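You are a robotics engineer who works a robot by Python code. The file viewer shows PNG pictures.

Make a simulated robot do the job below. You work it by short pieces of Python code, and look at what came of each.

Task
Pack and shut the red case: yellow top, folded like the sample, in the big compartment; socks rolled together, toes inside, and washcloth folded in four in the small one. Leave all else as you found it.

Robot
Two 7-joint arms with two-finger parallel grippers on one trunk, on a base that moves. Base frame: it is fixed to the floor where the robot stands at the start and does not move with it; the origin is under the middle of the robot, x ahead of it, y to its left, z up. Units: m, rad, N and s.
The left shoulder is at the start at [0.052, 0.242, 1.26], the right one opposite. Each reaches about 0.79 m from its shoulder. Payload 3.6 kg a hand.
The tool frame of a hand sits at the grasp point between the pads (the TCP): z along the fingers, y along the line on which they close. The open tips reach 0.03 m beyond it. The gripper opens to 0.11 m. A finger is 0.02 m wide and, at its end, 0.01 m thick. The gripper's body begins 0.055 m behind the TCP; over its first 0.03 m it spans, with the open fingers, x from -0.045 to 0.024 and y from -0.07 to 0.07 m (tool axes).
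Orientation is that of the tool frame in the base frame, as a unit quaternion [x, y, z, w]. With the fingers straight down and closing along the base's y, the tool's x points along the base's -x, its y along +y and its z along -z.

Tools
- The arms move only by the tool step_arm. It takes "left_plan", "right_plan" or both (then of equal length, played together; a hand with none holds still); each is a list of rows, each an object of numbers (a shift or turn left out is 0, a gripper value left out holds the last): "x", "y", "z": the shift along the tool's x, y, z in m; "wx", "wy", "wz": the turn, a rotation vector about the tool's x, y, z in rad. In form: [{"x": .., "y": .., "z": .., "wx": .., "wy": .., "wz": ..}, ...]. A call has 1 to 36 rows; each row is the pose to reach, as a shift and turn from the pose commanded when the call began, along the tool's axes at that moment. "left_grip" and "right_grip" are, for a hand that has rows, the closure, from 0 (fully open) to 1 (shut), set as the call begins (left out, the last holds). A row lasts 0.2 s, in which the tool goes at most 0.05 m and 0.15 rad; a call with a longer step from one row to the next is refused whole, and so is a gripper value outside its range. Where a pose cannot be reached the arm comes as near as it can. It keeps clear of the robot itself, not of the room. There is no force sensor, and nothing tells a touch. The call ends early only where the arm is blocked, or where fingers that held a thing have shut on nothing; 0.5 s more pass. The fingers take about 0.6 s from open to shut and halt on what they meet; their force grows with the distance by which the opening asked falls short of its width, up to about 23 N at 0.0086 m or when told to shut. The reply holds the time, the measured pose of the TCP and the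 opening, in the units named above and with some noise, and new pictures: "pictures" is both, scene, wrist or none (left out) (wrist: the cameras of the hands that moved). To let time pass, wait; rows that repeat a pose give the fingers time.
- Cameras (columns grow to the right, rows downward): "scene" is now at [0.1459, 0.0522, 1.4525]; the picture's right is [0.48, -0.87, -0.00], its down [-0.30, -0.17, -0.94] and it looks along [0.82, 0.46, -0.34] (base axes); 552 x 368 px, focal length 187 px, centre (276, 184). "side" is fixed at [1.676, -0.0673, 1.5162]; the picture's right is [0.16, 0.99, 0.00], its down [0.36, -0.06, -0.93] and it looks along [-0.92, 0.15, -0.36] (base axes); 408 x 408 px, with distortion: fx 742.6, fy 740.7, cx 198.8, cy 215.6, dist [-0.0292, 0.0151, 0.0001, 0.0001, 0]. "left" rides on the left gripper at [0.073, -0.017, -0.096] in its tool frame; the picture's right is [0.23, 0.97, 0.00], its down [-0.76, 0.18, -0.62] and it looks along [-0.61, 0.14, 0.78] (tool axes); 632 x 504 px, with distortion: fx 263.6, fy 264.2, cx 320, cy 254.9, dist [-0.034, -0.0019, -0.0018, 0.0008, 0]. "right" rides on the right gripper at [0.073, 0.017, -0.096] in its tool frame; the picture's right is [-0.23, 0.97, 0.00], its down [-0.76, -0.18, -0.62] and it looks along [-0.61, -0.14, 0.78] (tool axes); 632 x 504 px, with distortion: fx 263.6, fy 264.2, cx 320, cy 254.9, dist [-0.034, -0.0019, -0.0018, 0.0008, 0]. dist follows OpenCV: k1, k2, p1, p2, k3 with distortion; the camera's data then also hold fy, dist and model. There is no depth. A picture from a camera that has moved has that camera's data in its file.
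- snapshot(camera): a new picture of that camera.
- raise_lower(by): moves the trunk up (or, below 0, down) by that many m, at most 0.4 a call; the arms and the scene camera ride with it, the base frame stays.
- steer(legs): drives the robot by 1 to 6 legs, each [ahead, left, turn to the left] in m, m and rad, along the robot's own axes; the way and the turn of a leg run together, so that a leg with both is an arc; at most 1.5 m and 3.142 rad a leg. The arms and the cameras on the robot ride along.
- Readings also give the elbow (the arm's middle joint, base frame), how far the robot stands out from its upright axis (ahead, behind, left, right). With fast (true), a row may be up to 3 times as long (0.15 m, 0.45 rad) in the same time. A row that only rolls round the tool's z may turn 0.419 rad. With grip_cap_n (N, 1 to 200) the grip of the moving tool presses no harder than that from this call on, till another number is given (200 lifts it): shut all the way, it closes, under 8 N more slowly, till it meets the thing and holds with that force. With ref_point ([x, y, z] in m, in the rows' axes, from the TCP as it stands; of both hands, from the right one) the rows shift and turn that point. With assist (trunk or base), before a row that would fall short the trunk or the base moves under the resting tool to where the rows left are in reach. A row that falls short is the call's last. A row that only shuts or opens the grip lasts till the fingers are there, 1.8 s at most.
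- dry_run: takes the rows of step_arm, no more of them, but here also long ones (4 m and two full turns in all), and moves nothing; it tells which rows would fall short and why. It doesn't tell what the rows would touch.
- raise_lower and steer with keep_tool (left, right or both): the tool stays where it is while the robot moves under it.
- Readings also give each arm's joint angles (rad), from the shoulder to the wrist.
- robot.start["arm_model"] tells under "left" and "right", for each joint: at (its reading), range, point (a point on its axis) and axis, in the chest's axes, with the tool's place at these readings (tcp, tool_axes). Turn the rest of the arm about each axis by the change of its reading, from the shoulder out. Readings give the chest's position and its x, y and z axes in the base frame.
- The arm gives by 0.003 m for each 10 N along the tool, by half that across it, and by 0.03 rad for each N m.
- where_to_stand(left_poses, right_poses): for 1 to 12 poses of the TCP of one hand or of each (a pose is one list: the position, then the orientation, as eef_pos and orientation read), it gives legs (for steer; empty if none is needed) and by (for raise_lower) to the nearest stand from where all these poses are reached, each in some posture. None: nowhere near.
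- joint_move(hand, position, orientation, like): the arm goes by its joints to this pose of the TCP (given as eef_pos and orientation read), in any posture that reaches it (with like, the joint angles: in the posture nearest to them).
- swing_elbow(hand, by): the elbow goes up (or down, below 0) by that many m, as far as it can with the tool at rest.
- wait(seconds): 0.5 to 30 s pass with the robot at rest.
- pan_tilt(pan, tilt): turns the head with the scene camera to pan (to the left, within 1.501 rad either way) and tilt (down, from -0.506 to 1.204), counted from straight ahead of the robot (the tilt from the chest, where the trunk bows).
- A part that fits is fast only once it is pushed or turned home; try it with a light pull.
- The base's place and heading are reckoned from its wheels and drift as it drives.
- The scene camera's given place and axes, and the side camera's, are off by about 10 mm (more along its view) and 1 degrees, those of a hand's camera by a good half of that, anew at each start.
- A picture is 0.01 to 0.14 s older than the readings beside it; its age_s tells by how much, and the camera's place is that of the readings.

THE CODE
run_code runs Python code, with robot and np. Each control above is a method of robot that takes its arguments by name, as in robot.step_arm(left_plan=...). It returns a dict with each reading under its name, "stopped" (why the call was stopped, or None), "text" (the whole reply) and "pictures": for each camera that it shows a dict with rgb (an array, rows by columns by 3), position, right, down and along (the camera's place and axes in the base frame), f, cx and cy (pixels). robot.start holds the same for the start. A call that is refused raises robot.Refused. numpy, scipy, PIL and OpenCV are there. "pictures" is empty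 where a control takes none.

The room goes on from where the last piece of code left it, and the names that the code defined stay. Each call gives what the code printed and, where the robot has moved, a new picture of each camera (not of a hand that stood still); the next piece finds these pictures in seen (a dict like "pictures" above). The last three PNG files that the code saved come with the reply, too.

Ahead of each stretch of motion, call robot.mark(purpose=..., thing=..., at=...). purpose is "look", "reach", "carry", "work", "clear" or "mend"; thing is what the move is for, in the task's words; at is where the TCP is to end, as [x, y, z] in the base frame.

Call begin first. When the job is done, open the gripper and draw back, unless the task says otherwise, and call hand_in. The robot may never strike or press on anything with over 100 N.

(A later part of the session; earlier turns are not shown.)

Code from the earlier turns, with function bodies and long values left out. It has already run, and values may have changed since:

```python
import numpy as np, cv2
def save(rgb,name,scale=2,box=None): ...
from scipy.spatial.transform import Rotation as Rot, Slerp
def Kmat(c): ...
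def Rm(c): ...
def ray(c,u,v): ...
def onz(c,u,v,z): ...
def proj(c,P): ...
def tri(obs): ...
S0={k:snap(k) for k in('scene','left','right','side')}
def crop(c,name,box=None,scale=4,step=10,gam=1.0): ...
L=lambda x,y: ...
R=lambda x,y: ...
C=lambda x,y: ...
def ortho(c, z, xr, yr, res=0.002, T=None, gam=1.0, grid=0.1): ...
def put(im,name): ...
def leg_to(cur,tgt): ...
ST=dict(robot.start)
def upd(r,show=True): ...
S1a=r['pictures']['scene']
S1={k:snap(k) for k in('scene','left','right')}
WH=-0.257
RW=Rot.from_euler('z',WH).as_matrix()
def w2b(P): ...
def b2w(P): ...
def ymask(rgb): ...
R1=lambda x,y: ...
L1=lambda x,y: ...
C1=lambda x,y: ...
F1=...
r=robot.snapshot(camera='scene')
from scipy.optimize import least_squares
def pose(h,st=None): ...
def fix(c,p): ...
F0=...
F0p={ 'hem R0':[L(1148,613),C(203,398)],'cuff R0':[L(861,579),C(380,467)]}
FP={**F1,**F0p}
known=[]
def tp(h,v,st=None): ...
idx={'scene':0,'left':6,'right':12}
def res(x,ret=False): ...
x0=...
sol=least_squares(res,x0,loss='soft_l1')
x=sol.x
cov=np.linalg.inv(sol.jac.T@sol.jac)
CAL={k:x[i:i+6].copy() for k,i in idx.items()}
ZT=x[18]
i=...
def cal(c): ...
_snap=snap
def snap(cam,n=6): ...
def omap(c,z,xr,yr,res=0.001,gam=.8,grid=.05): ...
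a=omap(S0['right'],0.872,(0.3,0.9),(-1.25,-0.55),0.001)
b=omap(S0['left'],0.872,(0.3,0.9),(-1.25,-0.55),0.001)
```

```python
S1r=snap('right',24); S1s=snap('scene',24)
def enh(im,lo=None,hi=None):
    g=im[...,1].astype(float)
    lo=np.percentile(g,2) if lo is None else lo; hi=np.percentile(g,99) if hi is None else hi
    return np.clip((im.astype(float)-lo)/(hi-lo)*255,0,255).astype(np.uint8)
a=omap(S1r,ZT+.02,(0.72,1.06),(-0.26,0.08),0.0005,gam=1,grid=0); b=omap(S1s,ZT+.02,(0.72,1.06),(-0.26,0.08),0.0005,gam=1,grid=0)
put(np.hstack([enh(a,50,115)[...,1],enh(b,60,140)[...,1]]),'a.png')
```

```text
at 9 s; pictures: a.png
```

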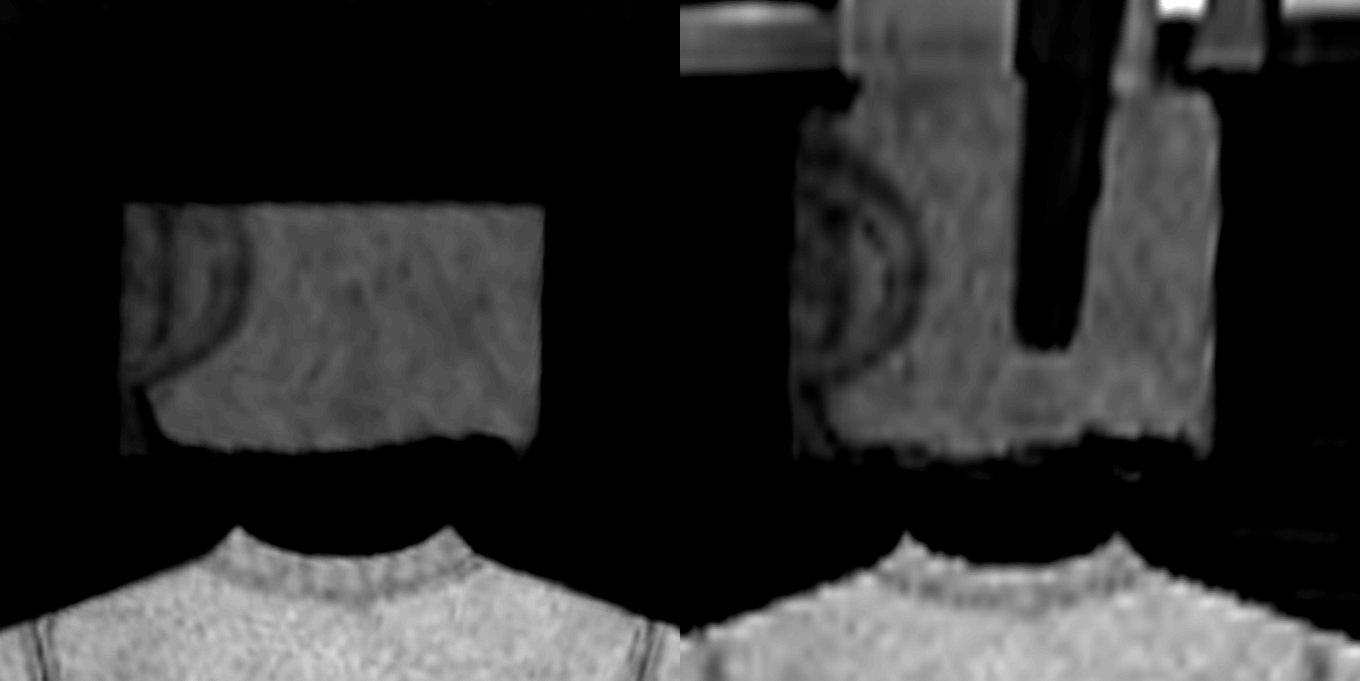

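```python
AM=robot.start['arm_model']
def fk(h,q):
    m=AM[h]; R_=np.eye(3); t=np.zeros(3); pts=[]
    for i in range(7):
        p=np.array(m['point'][i]); a=np.array(m['axis'][i]); a=a/np.linalg.norm(a)
        pts.append(R_@p+t)
        Ri=Rot.from_rotvec(a*(q[i]-m['at'][i])).as_matrix()
        t=R_@(p-Ri@p)+t; R_=R_@Ri
    return R_@np.array(m['tcp'])+t, R_@np.array(m['tool_axes']).T, np.array(pts)
def chest(st=None):
    st=st or ST; return np.array(st['chest position']),np.array(st['chest axes']).T
cp,cR=chest()
for h in('left','right'):
    p,R_,pts=fk(h,ST[h+'_joint angles']); print(cR@p+cp,ST[h+'_eef_pos'],np.linalg.norm(np.diff(np.vstack([pts,p]),axis=0),axis=1))
RWr=Rot.from_matrix(RW)
def ori(yaw=0,tilt=0,tdir=0):
    """W-frame orientation: fingers down, camera toward the robot at yaw 0 (deg). tilt: fingertips lean toward azimuth tdir"""
    R0=Rot.from_euler('z',yaw,degrees=True)*Rot.from_quat([0,1,0,0])
    a=np.radians(tdir); ax=np.array([np.sin(a),-np.cos(a),0])
    return Rot.from_rotvec(ax*np.radians(tilt))*R0
print(ori(0,30,0).apply([0,0,1]),ori(0,30,90).apply([0,0,1]))
def wpose(h):
    p,R_=pose(h); return b2w(p),RWr.inv()*R_
def PB(p,R_): return [float(v) for v in list(w2b(p))+list((RWr*R_).as_quat())]
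z=ZT+.03
Lp=[PB([.467,.36,z],ori(0)),PB([.42,-.13,z],ori(0)),PB([.74,.08,z],ori(0,15)),PB([.74,-.08,z],ori(0,15)),PB([.35,-.24,z],ori(0)),PB([.78,-.02,z],ori(-90,20))]
Rp=[PB([.467,-.54,z],ori(0)),PB([.42,-.05,z],ori(0)),PB([.74,-.26,z],ori(0,15)),PB([.74,-.1,z],ori(0,15)),PB([.35,.06,z],ori(0)),PB([.78,-.16,z],ori(90,20))]
r=robot.where_to_stand(left_poses=Lp,right_poses=Rp); print(r['text'])
```

```text
[0.788  1.4497 1.2023] [0.7886, 1.4496, 1.2021] [0.068  0.0936 0.2203 0.0967 0.1958 0.055  0.135 ]
[0.6638 1.0805 1.2325] [0.6648, 1.0802, 1.2321] [0.068  0.0936 0.2203 0.0966 0.1959 0.055  0.135 ]
[ 0.5    0.    -0.866] [ 0.     0.5   -0.866]
legs: [[0.075, -0.075, 0.0]]
by: -0.2
at 9 s; pictures: scene, side
```

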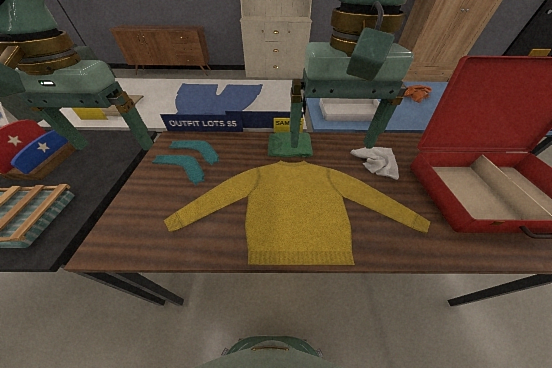

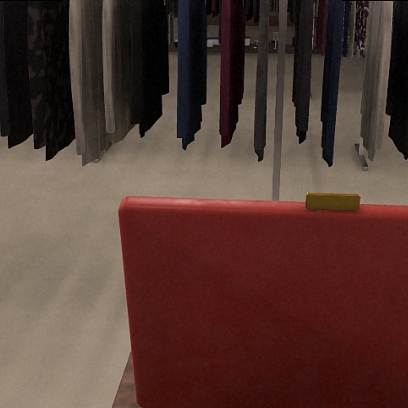

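```python
def brief():
    s=''
    for h in('left','right'):
        p,R_=wpose(h); s+='%s %s z%s y%s op %.4f q%s\n'%(h[0],p,np.round(R_.apply([0,0,1]),2),np.round(R_.apply([0,1,0]),2),ST[h+'_opening'],np.round(ST[h+'_joint angles'],2))
    b=ST['robot x, y, heading']; s+='t %.1f base %s hd %.3f chest %s bow %.3f stopped %s'%(ST['t'],b2w([b[0],b[1],0])[:2],b[2]-WH,b2w(ST['chest position']),ST['chest axes'][0][2],ST.get('stopped'))
    print(s)
CMD={}
def sync(hs=('left','right')):
    for h in hs: CMD[h]=wpose(h)
def upd(r,show=True):
    for k,v in r.items():
        if k not in('pictures','text'): ST[k]=v
    if show: brief()
    return r
def drive(xw,yw,hd=0,**k):
    t=w2b([xw,yw,0]); lg=leg_to(ST['robot x, y, heading'],(t[0],t[1],WH+hd))
    r=upd(robot.steer(legs=[lg],**k)); sync(); return r
def mark(p,thing,at): robot.mark(purpose=p,thing=thing,at=[float(v) for v in w2b(at)])
mark('reach','yellow top',[.467,.36,.83])
drive(0.07,-0.09)
r=upd(robot.raise_lower(by=-0.16)); sync(); print(r['text'][-420:])
S2={k:snap(k) for k in('scene','left','right')}
```

```text
l [0.4932 0.2012 1.2021] z[-0.  0. -1.] y[-0.01  1.    0.  ] op 0.1100 q[ 1.98  1.02 -1.54  1.89  2.65 -2.27  1.73]
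r [ 0.4679 -0.187   1.2327] z[-0.01 -0.   -1.  ] y[-0.  1. -0.] op 0.1100 q[ 2.11  0.52 -1.58  1.84 -1.82  2.05 -2.49]
t 10.8 base [ 0.067  -0.0884] hd 0.002 chest [ 0.0998 -0.0892  1.2613] bow -0.088 stopped None
l [0.4933 0.2001 1.0426] z[-0.  0. -1.] y[-0.01  1.    0.  ] op 0.1100 q[ 2.32  1.12 -1.71  2.09  2.68 -2.17  1.75]
r [ 0.4678 -0.1894  1.0729] z[-0. -0. -1.] y[-0.  1. -0.] op 0.1100 q[ 2.3   0.56 -1.56  2.02 -1.73  2.   -2.32]
t 13.2 base [ 0.0669 -0.0886] hd 0.002 chest [ 0.1521 -0.0904  1.1034] bow -0.232 stopped None
-0.002]
right_opening: 0.11
right_joint angles: [2.299, 0.557, -1.557, 2.023, -1.733, 2.0, -2.323]
right_elbow: [0.588, 0.7161, 1.232]
trunk travel left (down, up): [-0.215, 0.548]
robot x, y, heading: [0.3461, 1.1764, -0.255]
stands out: [0.48, 0.33, 0.58, 0.44]
chest position: [0.428, 1.153, 1.1034]
chest axes: [[0.9407, -0.2471, -0.2323], [0.254, 0.9672, 0.0], [0.2247, -0.059, 0.9726]]
head pan, tilt: [0.0, 0.852]
at 13 s; pictures: scene, right, left, side
```

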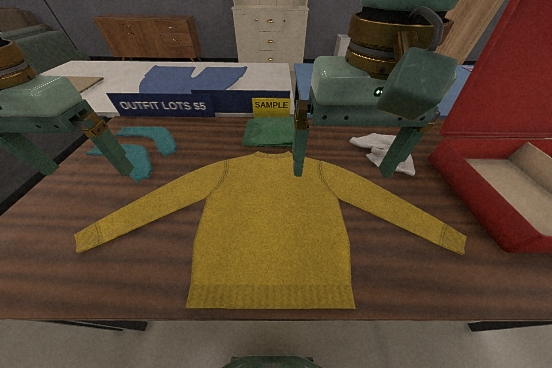

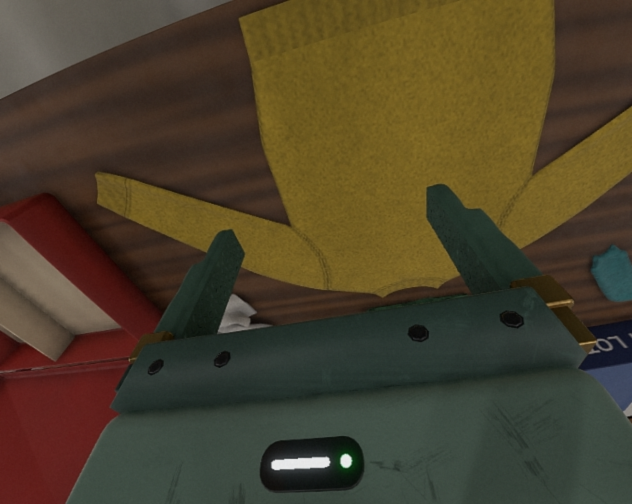

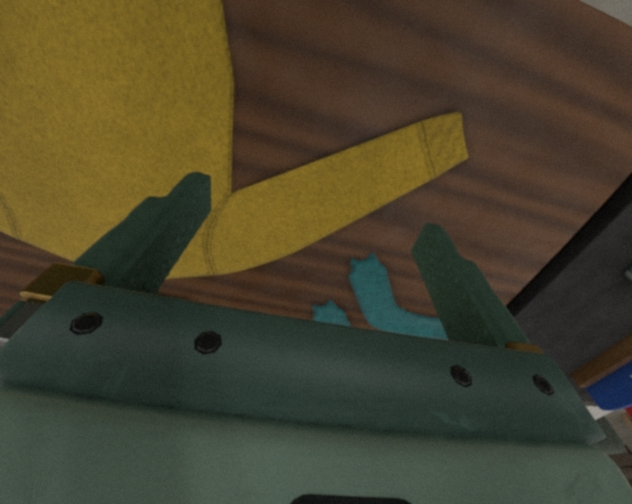

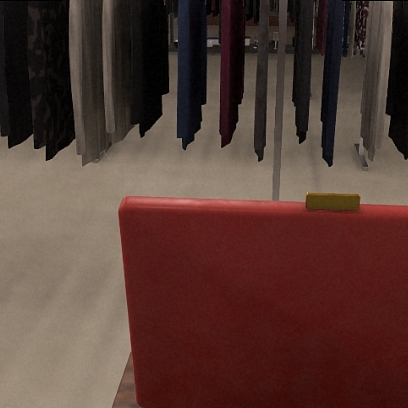

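```python
put(omap(S2['scene'],ZT+.002,(0.28,1.12),(-0.7,0.68),0.001),'a.png')
a=omap(S2['left'],ZT+.002,(0.28,0.9),(-0.1,0.5),0.001);b=omap(S2['right'],ZT+.002,(0.28,0.9),(-0.7,0.1),0.001)
put(np.hstack([a,b]),'b.png')
S2s=snap('scene',20)
crop(S2s,'c.png',(232,92,305,165),14,10,gam=.75)
```

```text
at 13 s; pictures: a.png, b.png, c.png
```

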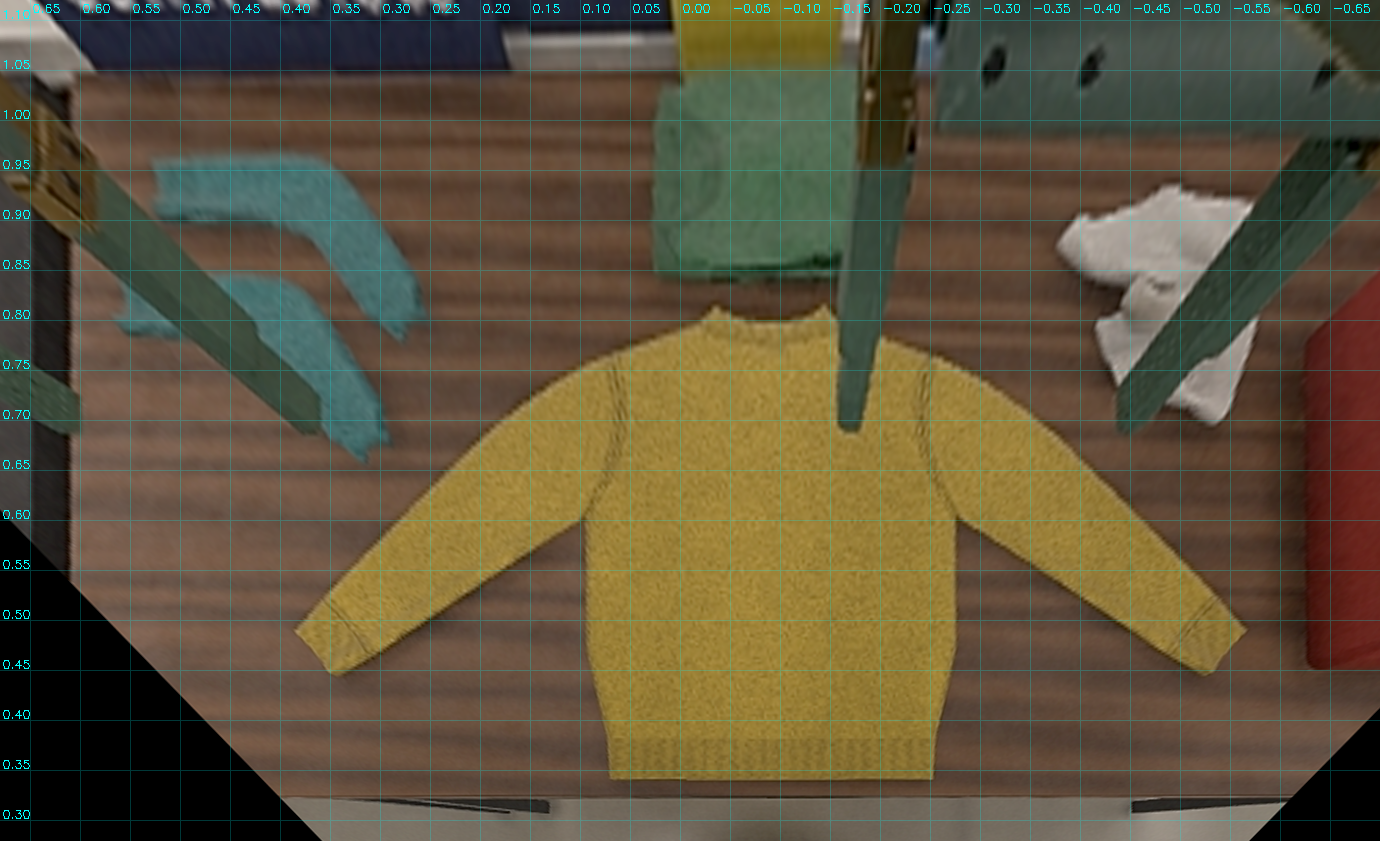

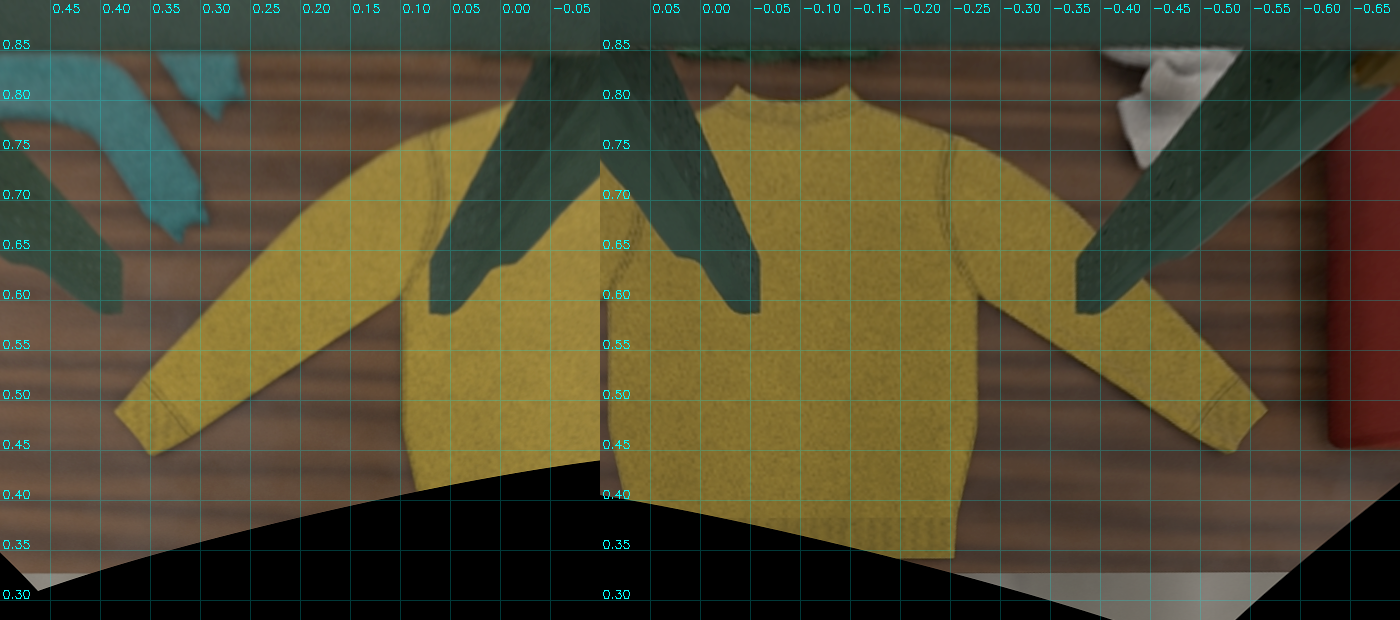

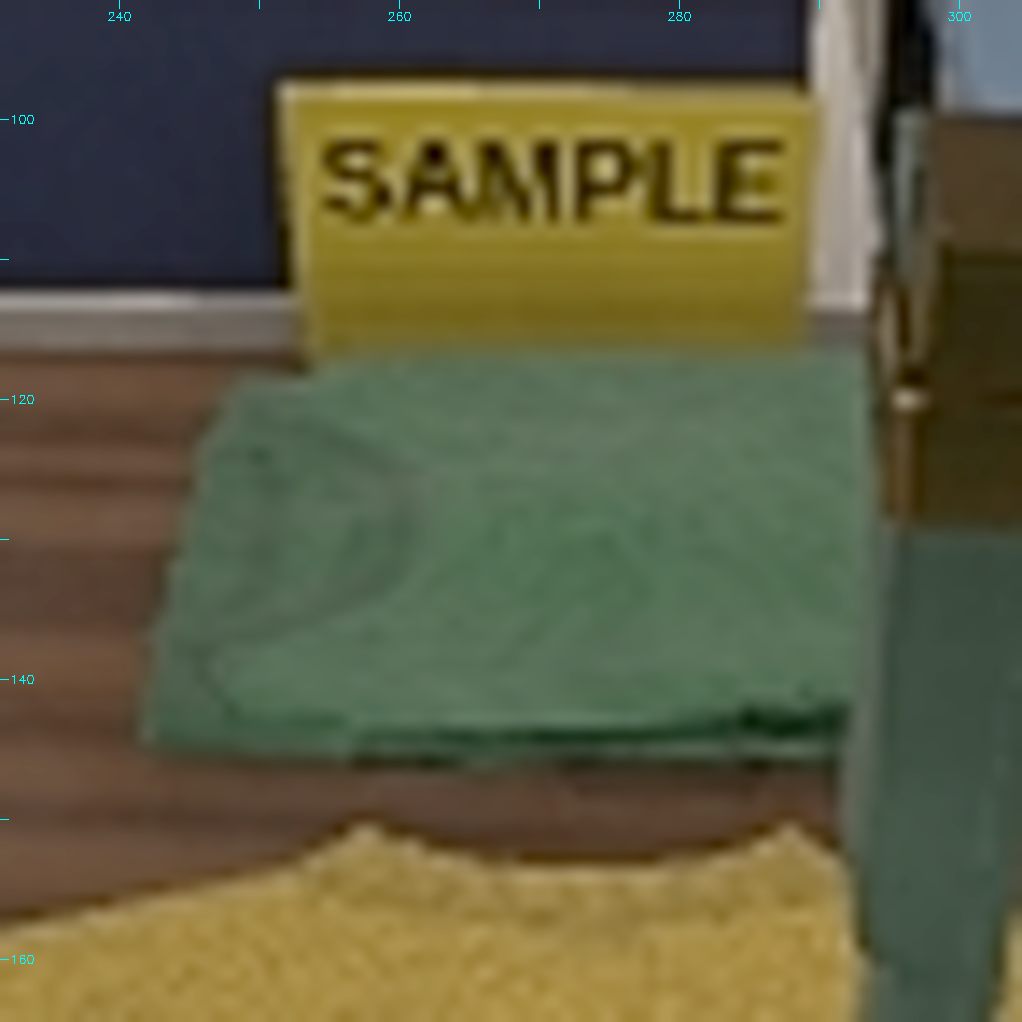

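```python
from scipy.interpolate import PchipInterpolator, CubicSpline
from scipy.spatial.transform import RotationSpline
TIP=0.03
def T(p,R_):
    "pose given by fingertip point -> TCP pose"
    return (np.array(p,float)-R_.apply([0,0,TIP]),R_)
def tip(h,cmd=False):
    p,R_=CMD[h] if cmd else wpose(h); return p+R_.apply([0,0,TIP])
def dense(start,wps,N=400):
    P=np.array([start[0]]+[w[0] for w in wps]); Rs=Rot.concatenate([start[1]]+[w[1] for w in wps])
    d=np.maximum(np.linalg.norm(np.diff(P,axis=0),axis=1)/.05,(Rs[:-1].inv()*Rs[1:]).magnitude()/.15)+1e-3
    return P,Rs,d
def plan(paths,v=0.04,w=0.13,nmin=1,ease=True,lin=False):
    "paths: {hand:[(p,R),...]} ; hands with equally many waypoints pass them together"
    D={h:dense(CMD[h],wps) for h,wps in paths.items()}
    same=len({len(d[2]) for d in D.values()})==1
    N=600; ss=np.linspace(0,1,N); tr={}
    for h,(P,Rs,d) in D.items():
        if same: d=np.max([k[2] for k in D.values()],0)
        t=np.r_[0,np.cumsum(d)]; t/=t[-1]
        f=(lambda s,t=t,P=P:np.stack([np.interp(s,t,P[:,i]) for i in range(3)],-1)) if lin else PchipInterpolator(t,P)
        tr[h]=(f,Slerp(t,Rs))
    c=np.zeros(N-1)
    for h,(f,g) in tr.items():
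        P=f(ss); Rs=g(ss)
        c=np.maximum(c,np.maximum(np.linalg.norm(np.diff(P,axis=0),axis=1)/v,(Rs[:-1].inv()*Rs[1:]).magnitude()/w))
    cum=np.r_[0,np.cumsum(c+1e-9)]; tot=cum[-1]
    n=max(nmin,int(np.ceil(tot+(1.0 if ease and tot>2 else 0))))
    wt=np.ones(n)
    if ease and tot>2: wt[0]=wt[-1]=.5
    s=np.clip(np.interp(np.cumsum(wt)/wt.sum()*tot,cum,ss),0,1); s[-1]=1
    return {h:list(zip(f(s),g(s))) for h,(f,g) in tr.items()}
def rows(h,ps):
    p0,R0=CMD[h]; o=[]
    for p,R_ in ps:
        d=R0.inv().apply(p-p0); a=(R0.inv()*R_).as_rotvec()
        o.append(dict(zip(('x','y','z','wx','wy','wz'),[round(float(k),5) for k in list(d)+list(a)])))
    return o
def gv(op): return float(np.clip(1-op/.11,0,1))
def dry(pl):
    r=robot.dry_run(**{h+'_plan':rows(h,ps) for h,ps in pl.items()}); print('DRY',len(list(pl.values())[0]),r['text'][:900]); return r
def run(pl,op=None,show=True,**k):
    n=len(list(pl.values())[0]); i=0
    while i<n:
        m=n-i if n-i<=36 else int(np.ceil((n-i)/np.ceil((n-i)/36)))
        a={h+'_plan':rows(h,ps[i:i+m]) for h,ps in pl.items()}
        if op and i==0:
            for h,o in op.items(): a[h+'_grip']=gv(o)
        r=upd(robot.step_arm(**a,**k),False)
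        for h,ps in pl.items(): CMD[h]=ps[i+m-1]
        i+=m
        if r['stopped']:
            print('STOPPED',r['stopped'],r['text'][:300]); sync(pl.keys()); break
    if show:
        brief()
        for h in pl: print(h,'tip',tip(h),'err mm',np.round((wpose(h)[0]-pl[h][-1][0])*1000,1),'rot %.3f'%(wpose(h)[1].inv()*pl[h][-1][1]).magnitude())
    return r
def grip(op,n=1,**k): return run({h:[CMD[h]]*n for h in op},op,**k)
sync()
gL=np.array([.476,.357]); gR=np.array([.476,-.539])
pl=plan({'left':[T([*gL,ZT+.07],ori(-45)),T([*gL,ZT+.015],ori(-50))],
         'right':[T([.476,-.50,ZT+.12],ori(-100)),T([*gR,ZT+.015],ori(-130))]})
dry(pl)
```

```text
DRY 19 every row is in reach
at 13 s; pictures: scene, side
```

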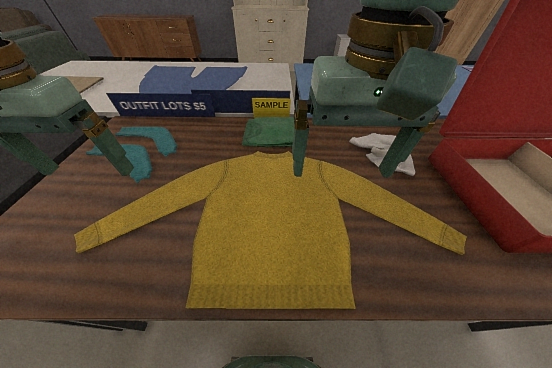

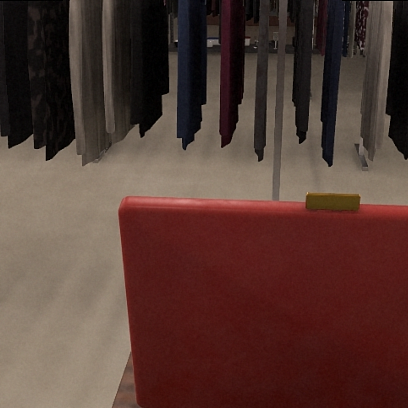

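```python
mark('reach','yellow top cuffs',[*gL,ZT+.045])
run(pl,{'left':.03,'right':.03})
S3={k:snap(k) for k in('left','right')}
a=omap(S3['left'],ZT+.002,(0.40,0.56),(0.28,0.44),0.00025,grid=.02);b=omap(S3['right'],ZT+.002,(0.40,0.56),(-0.62,-0.46),0.00025,grid=.02)
put(np.hstack([a,b]),'a.png')
```

```text
l [0.4766 0.3562 0.8442] z[-0.  0. -1.] y[ 0.77  0.64 -0.  ] op 0.0298 q[ 1.78  1.53 -1.75  2.    1.98 -1.65  0.11]
r [ 0.4756 -0.539   0.8427] z[-0.    0.01 -1.  ] y[ 0.77 -0.64 -0.01] op 0.0296 q[ 1.91  1.53 -1.89  2.   -2.14  1.64 -0.89]
t 18.0 base [ 0.067  -0.0886] hd 0.002 chest [ 0.1526 -0.0904  1.1032] bow -0.233 stopped None
left tip [0.4765 0.3563 0.8142] err mm [ 0.6 -0.8  0.1] rot 0.004
right tip [ 0.4755 -0.5389  0.8127] err mm [-0.4 -0.  -1.4] rot 0.006
at 18 s; pictures: scene, right, left, side, a.png
```

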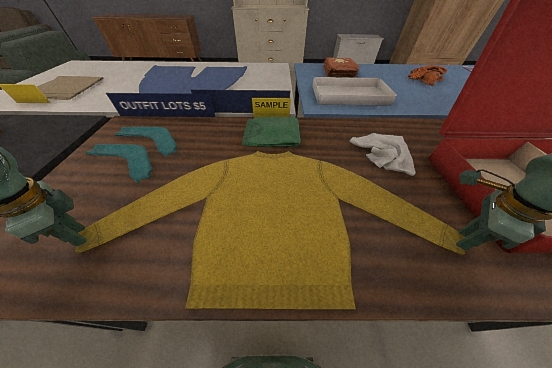

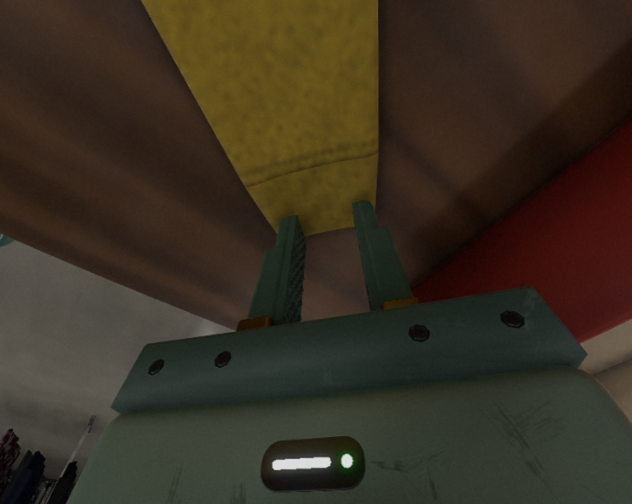

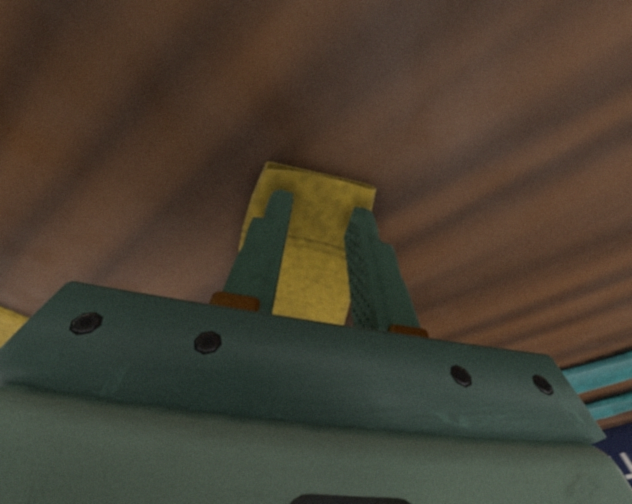

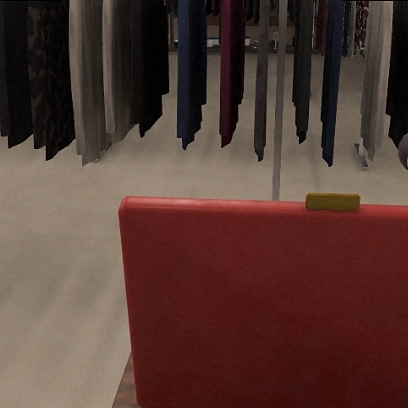

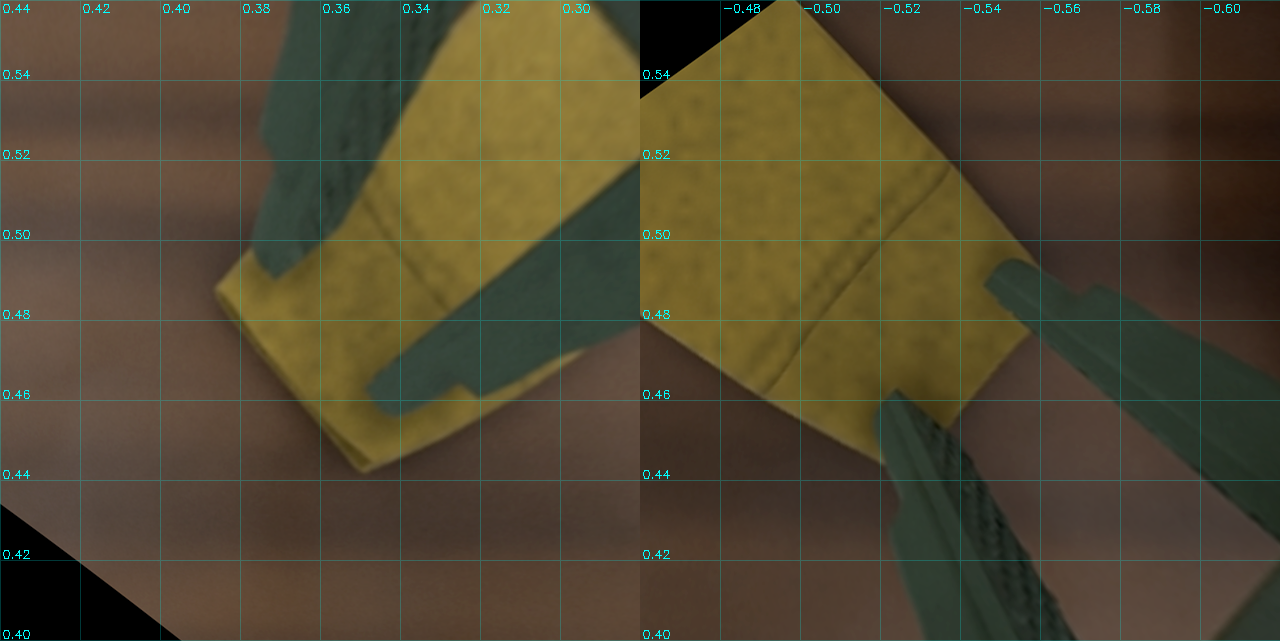

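```python
crop(S3['left'],'a.png',(230,140,400,300),6,gam=.8)
run(plan({'left':[T([*gL,ZT-.001],ori(-50))],'right':[T([*gR,ZT-.001],ori(-130))]},v=.008))
```

```text
l [0.4767 0.3571 0.8304] z[-0.  0. -1.] y[ 0.77  0.64 -0.  ] op 0.0298 q[ 1.74  1.52 -1.77  1.98  1.94 -1.6   0.09]
r [ 0.476  -0.5388  0.8317] z[-0.  0. -1.] y[ 0.77 -0.64 -0.  ] op 0.0296 q[ 1.88  1.52 -1.9   1.99 -2.14  1.59 -0.87]
t 19.1 base [ 0.067  -0.0886] hd 0.002 chest [ 0.1514 -0.0906  1.1036] bow -0.231 stopped None
left tip [0.4766 0.3571 0.8004] err mm [0.7 0.1 2.3] rot 0.003
right tip [ 0.4759 -0.5387  0.8017] err mm [-0.   0.2  3.6] rot 0.004
at 19 s; pictures: scene, right, left, side, a.png
```

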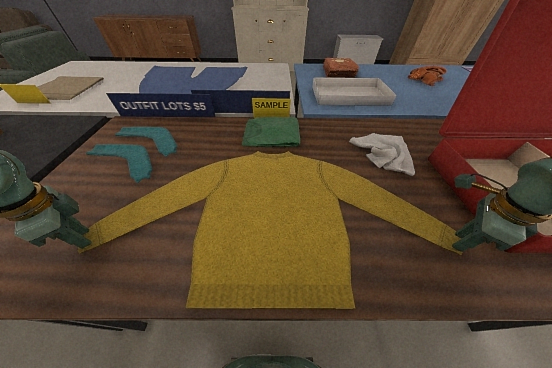

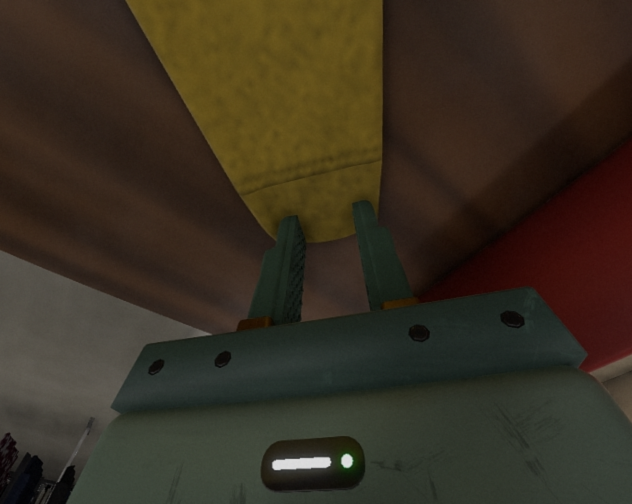

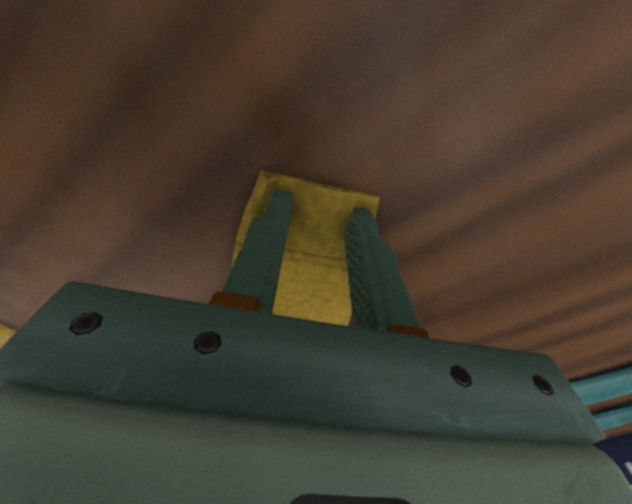

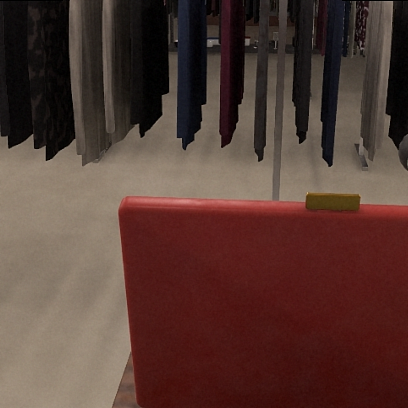

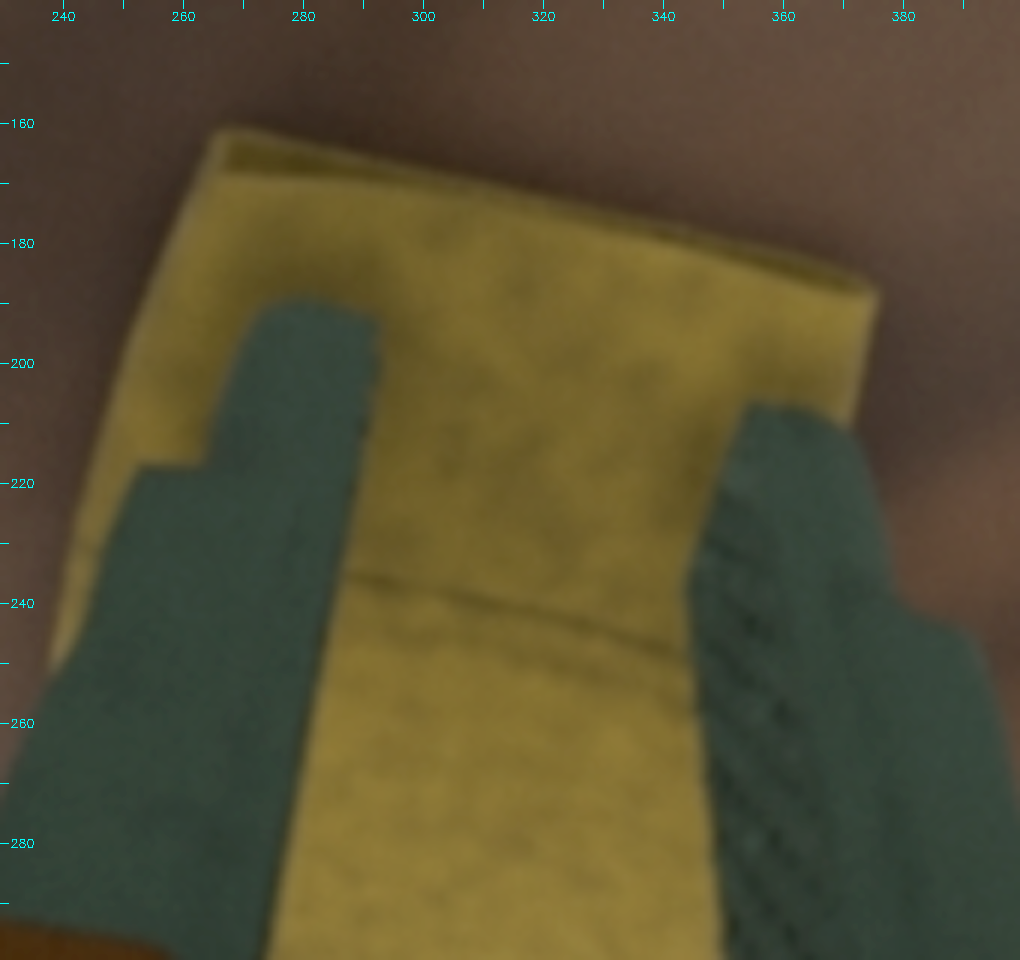

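```python
mark('work','yellow top cuffs',[*gL,ZT+.03])
run(plan({'left':[T([*gL,.7993],ori(-50))],'right':[T([*gR,.800],ori(-130))]},nmin=3),{'left':0,'right':0})
S={k:snap(k,3) for k in('left','right')}
crop(S['left'],'a.png',(230,140,400,330),5,gam=.7);crop(S['right'],'b.png',(230,110,420,330),4.5,gam=.7)
```

```text
l [0.4767 0.357  0.8307] z[-0.  0. -1.] y[ 0.77  0.64 -0.  ] op 0.0042 q[ 1.74  1.52 -1.76  1.99  1.94 -1.6   0.09]
r [ 0.4758 -0.5382  0.832 ] z[-0. -0. -1.] y[ 0.77 -0.64 -0.  ] op 0.0044 q[ 1.88  1.52 -1.9   1.99 -2.15  1.6  -0.86]
t 24.8 base [ 0.067  -0.0886] hd 0.002 chest [ 0.152  -0.0905  1.103 ] bow -0.232 stopped None
left tip [0.4767 0.357  0.8007] err mm [ 0.7 -0.   1.4] rot 0.003
right tip [ 0.4758 -0.5383  0.802 ] err mm [-0.2  0.8  2. ] rot 0.002
at 25 s; pictures: scene, right, left, side, a.png, b.png
```

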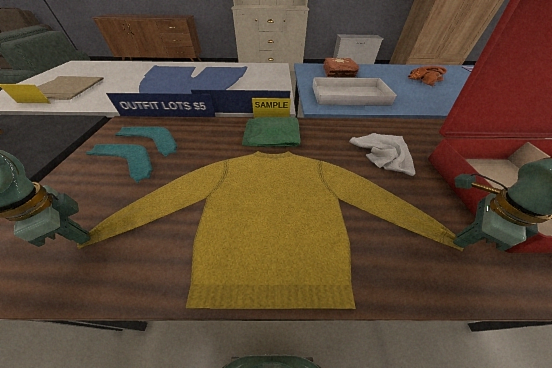

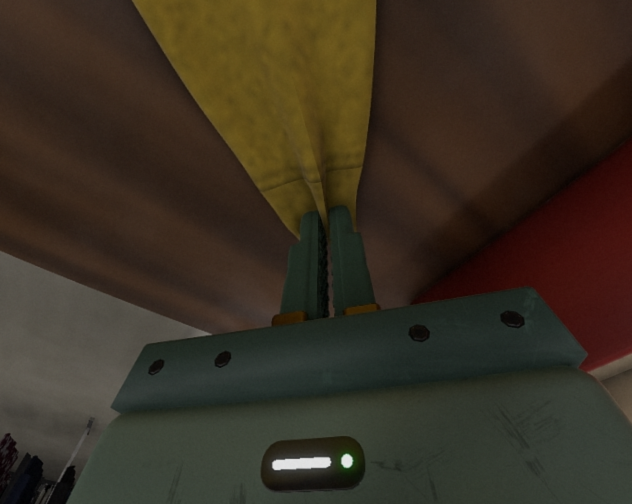

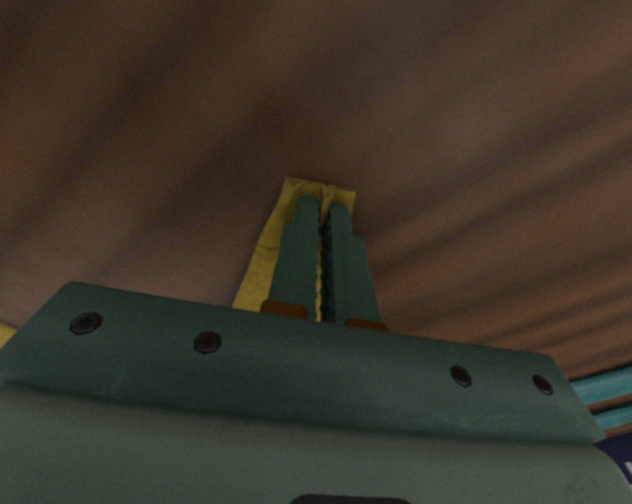

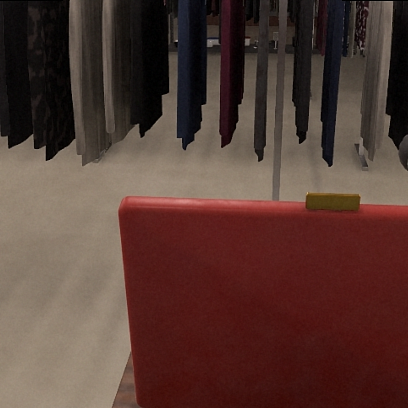

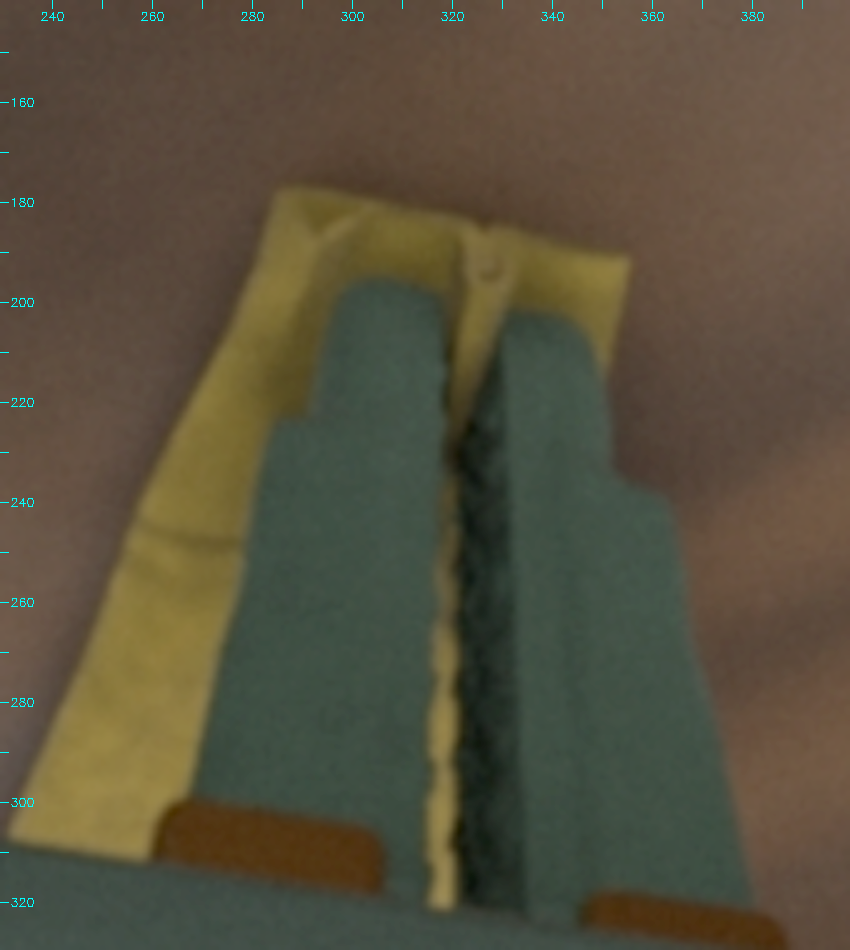

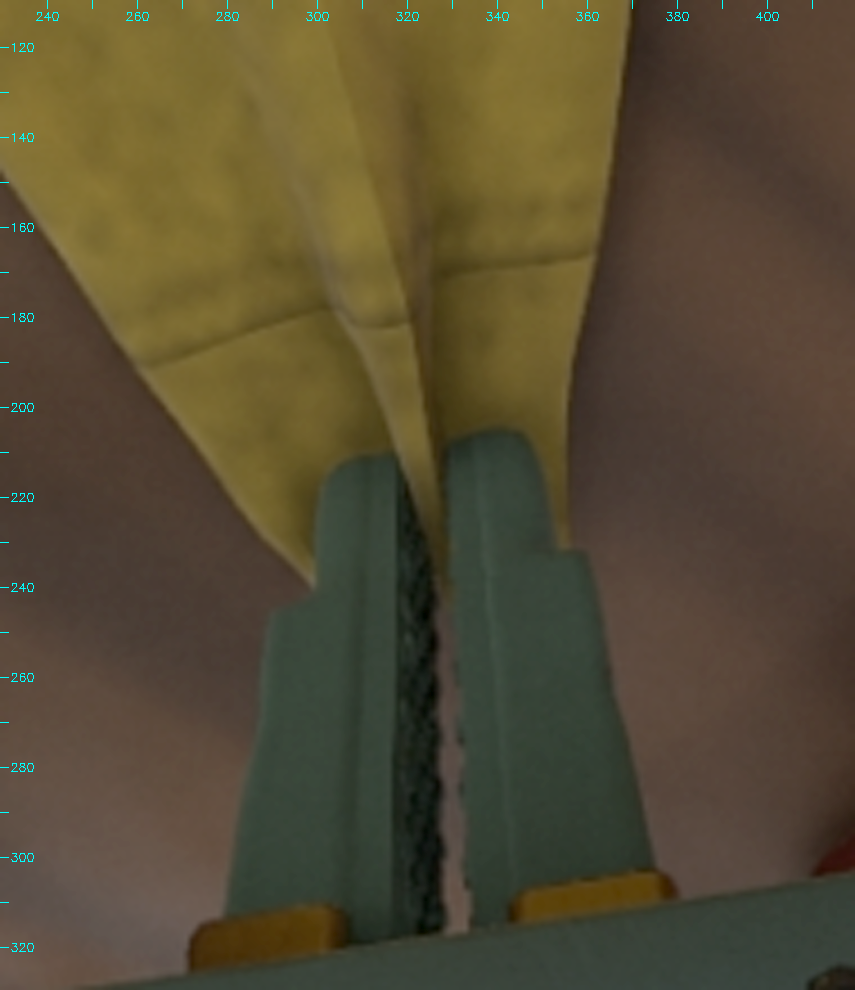

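```python
def arc(A,B,H,z0,z1,ofun,n=10,sharp=0.5):
    A=np.array(A,float);B=np.array(B,float); o=[]
    for s in np.linspace(0,1,n+1)[1:]:
        f=sharp*np.sin(np.pi*s)+(1-sharp)*np.sqrt(max(0,4*s*(1-s)))
        o.append(T([*(A+(B-A)*s),z0+(z1-z0)*s+H*f],ofun(s)))
    return o
sm=lambda s:s*s*(3-2*s)
tL=np.array([.404,-.102])
pl=plan({'left':arc(gL,tL,.18,.80,.812,lambda s:ori(-50-98*sm(s),18*s*s,45),12,.85)},v=.035)
r=dry(pl)
if 'every row' in r['text']:
    mark('work','yellow top left sleeve',[*tL,.84])
    run(pl)
    put(omap(snap('scene',3),ZT+.005,(0.28,.9),(-0.65,0.45),0.001),'a.png')
```

```text
DRY 21 every row is in reach
l [ 0.3968 -0.109   0.8413] z[ 0.22  0.22 -0.95] y[ 0.54 -0.84 -0.07] op 0.0042 q[ 1.77 -0.06 -1.8   2.05  2.07 -2.1   0.27]
r [ 0.4762 -0.538   0.832 ] z[-0. -0. -1.] y[ 0.77 -0.64 -0.  ] op 0.0044 q[ 1.88  1.52 -1.9   2.   -2.15  1.6  -0.86]
t 29.5 base [ 0.067  -0.0885] hd 0.002 chest [ 0.1527 -0.0903  1.102 ] bow -0.234 stopped None
left tip [ 0.4034 -0.1024  0.8128] err mm [-0.6 -0.5  0.8] rot 0.002
at 30 s; pictures: scene, left, side, a.png
```

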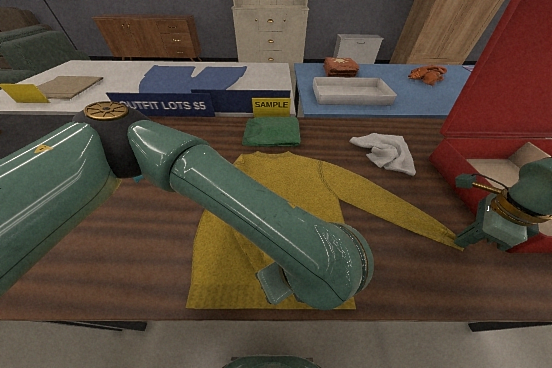

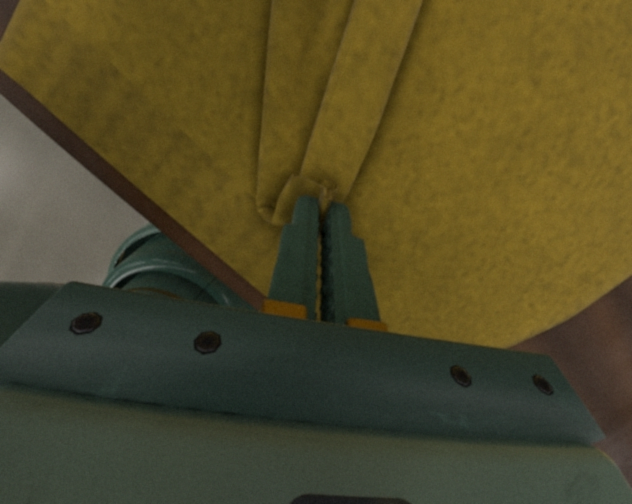

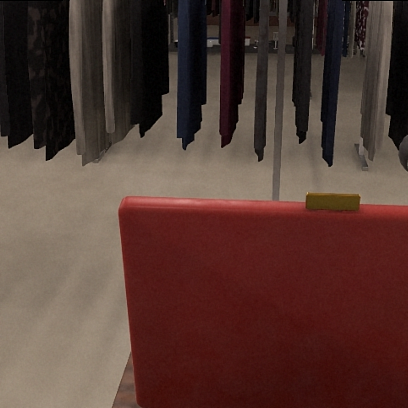

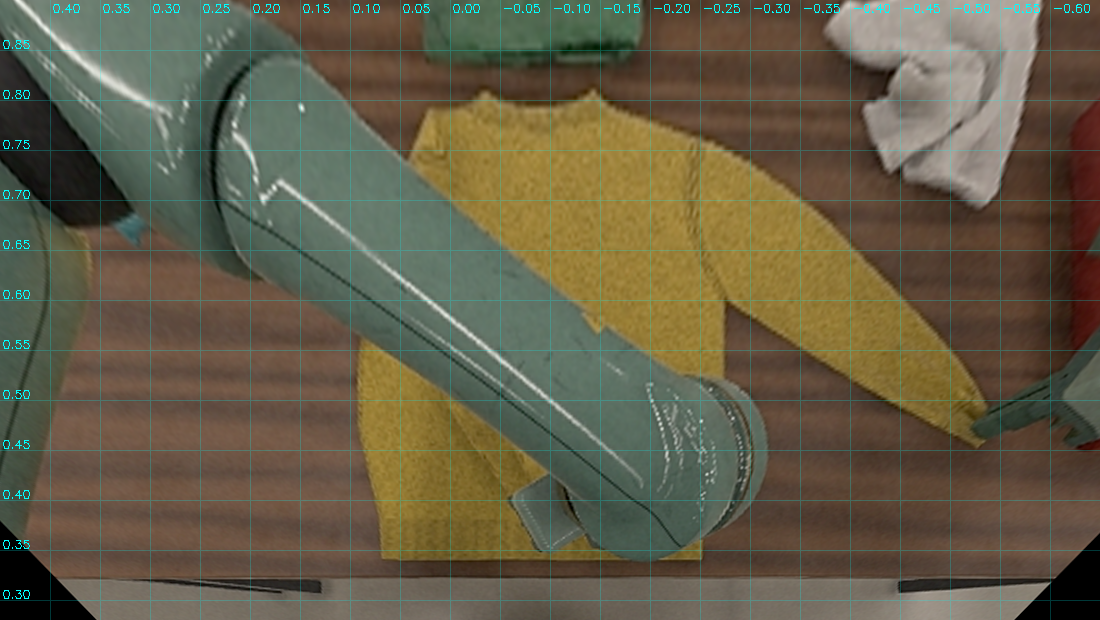

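```python
mark('clear','yellow top left sleeve',[.56,.22,ZT+.15])
grip({'left':.025},1,show=False)
pl=plan({'left':[T([.402,-.104,.86],ori(-145,15,45)),T([.47,.05,.93],ori(-120,8,45)),T([.56,.24,.92],ori(-95))]})
run(pl,{'left':.03})
put(omap(snap('scene',3),ZT+.005,(0.28,.9),(-0.65,0.45),0.001),'a.png')
```

```text
l [0.5603 0.2396 0.9499] z[ 0.  0. -1.] y[ 1.   -0.09  0.  ] op 0.0302 q[ 1.82  1.11 -1.46  1.88  2.33 -2.09 -0.18]
r [ 0.4761 -0.5381  0.832 ] z[-0. -0. -1.] y[ 0.77 -0.64 -0.  ] op 0.0044 q[ 1.88  1.52 -1.9   1.99 -2.15  1.6  -0.86]
t 34.6 base [ 0.067  -0.0886] hd 0.002 chest [ 0.1525 -0.0902  1.1025] bow -0.233 stopped None
left tip [0.5603 0.2396 0.9199] err mm [ 0.3 -0.4 -0.1] rot 0.004
at 35 s; pictures: scene, left, side, a.png
```

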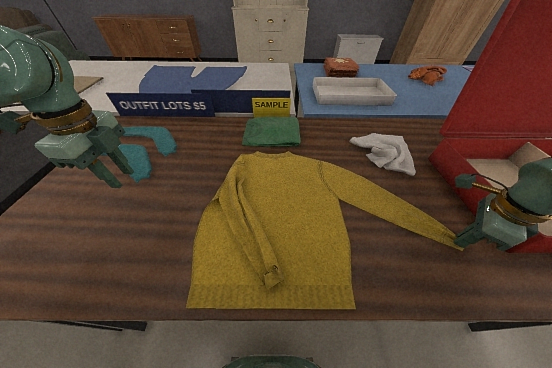

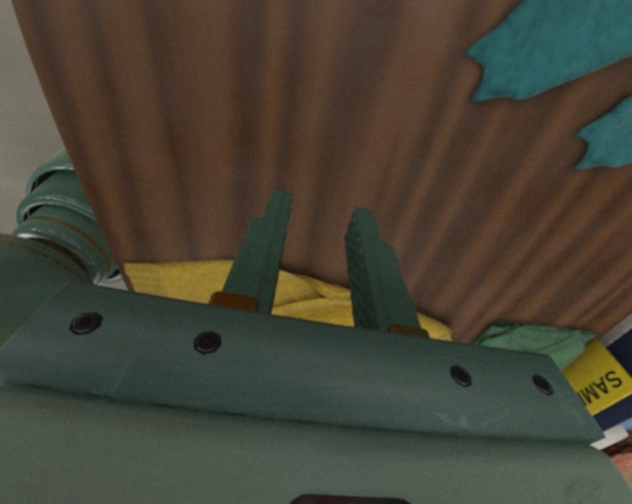

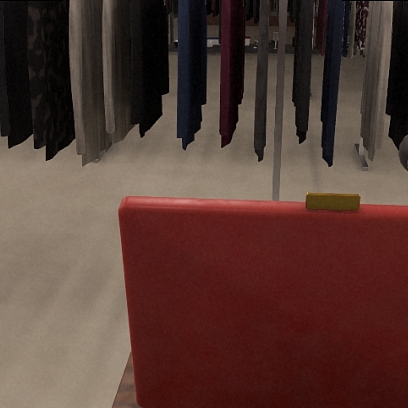

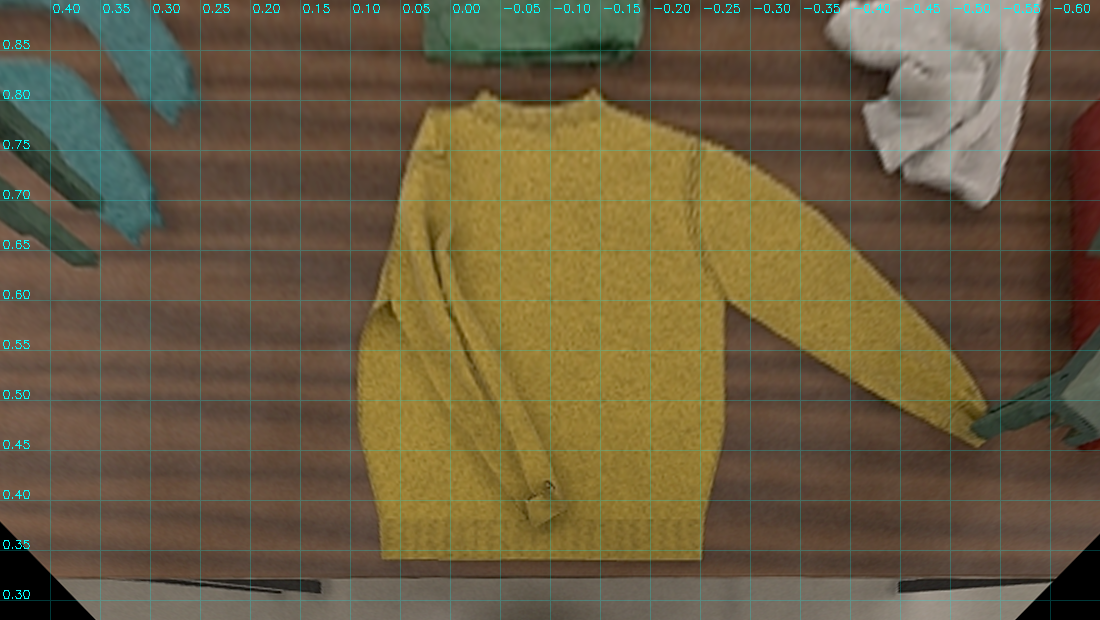

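```python
S4=snap('scene',12)
crop(S4,'a.png',(175,140,365,320),6,10,gam=.85)
S4l=snap('left',8)
crop(S4l,'b.png',(420,300,632,440),6,10,gam=.7)
```

```text
at 35 s; pictures: a.png, b.png
```

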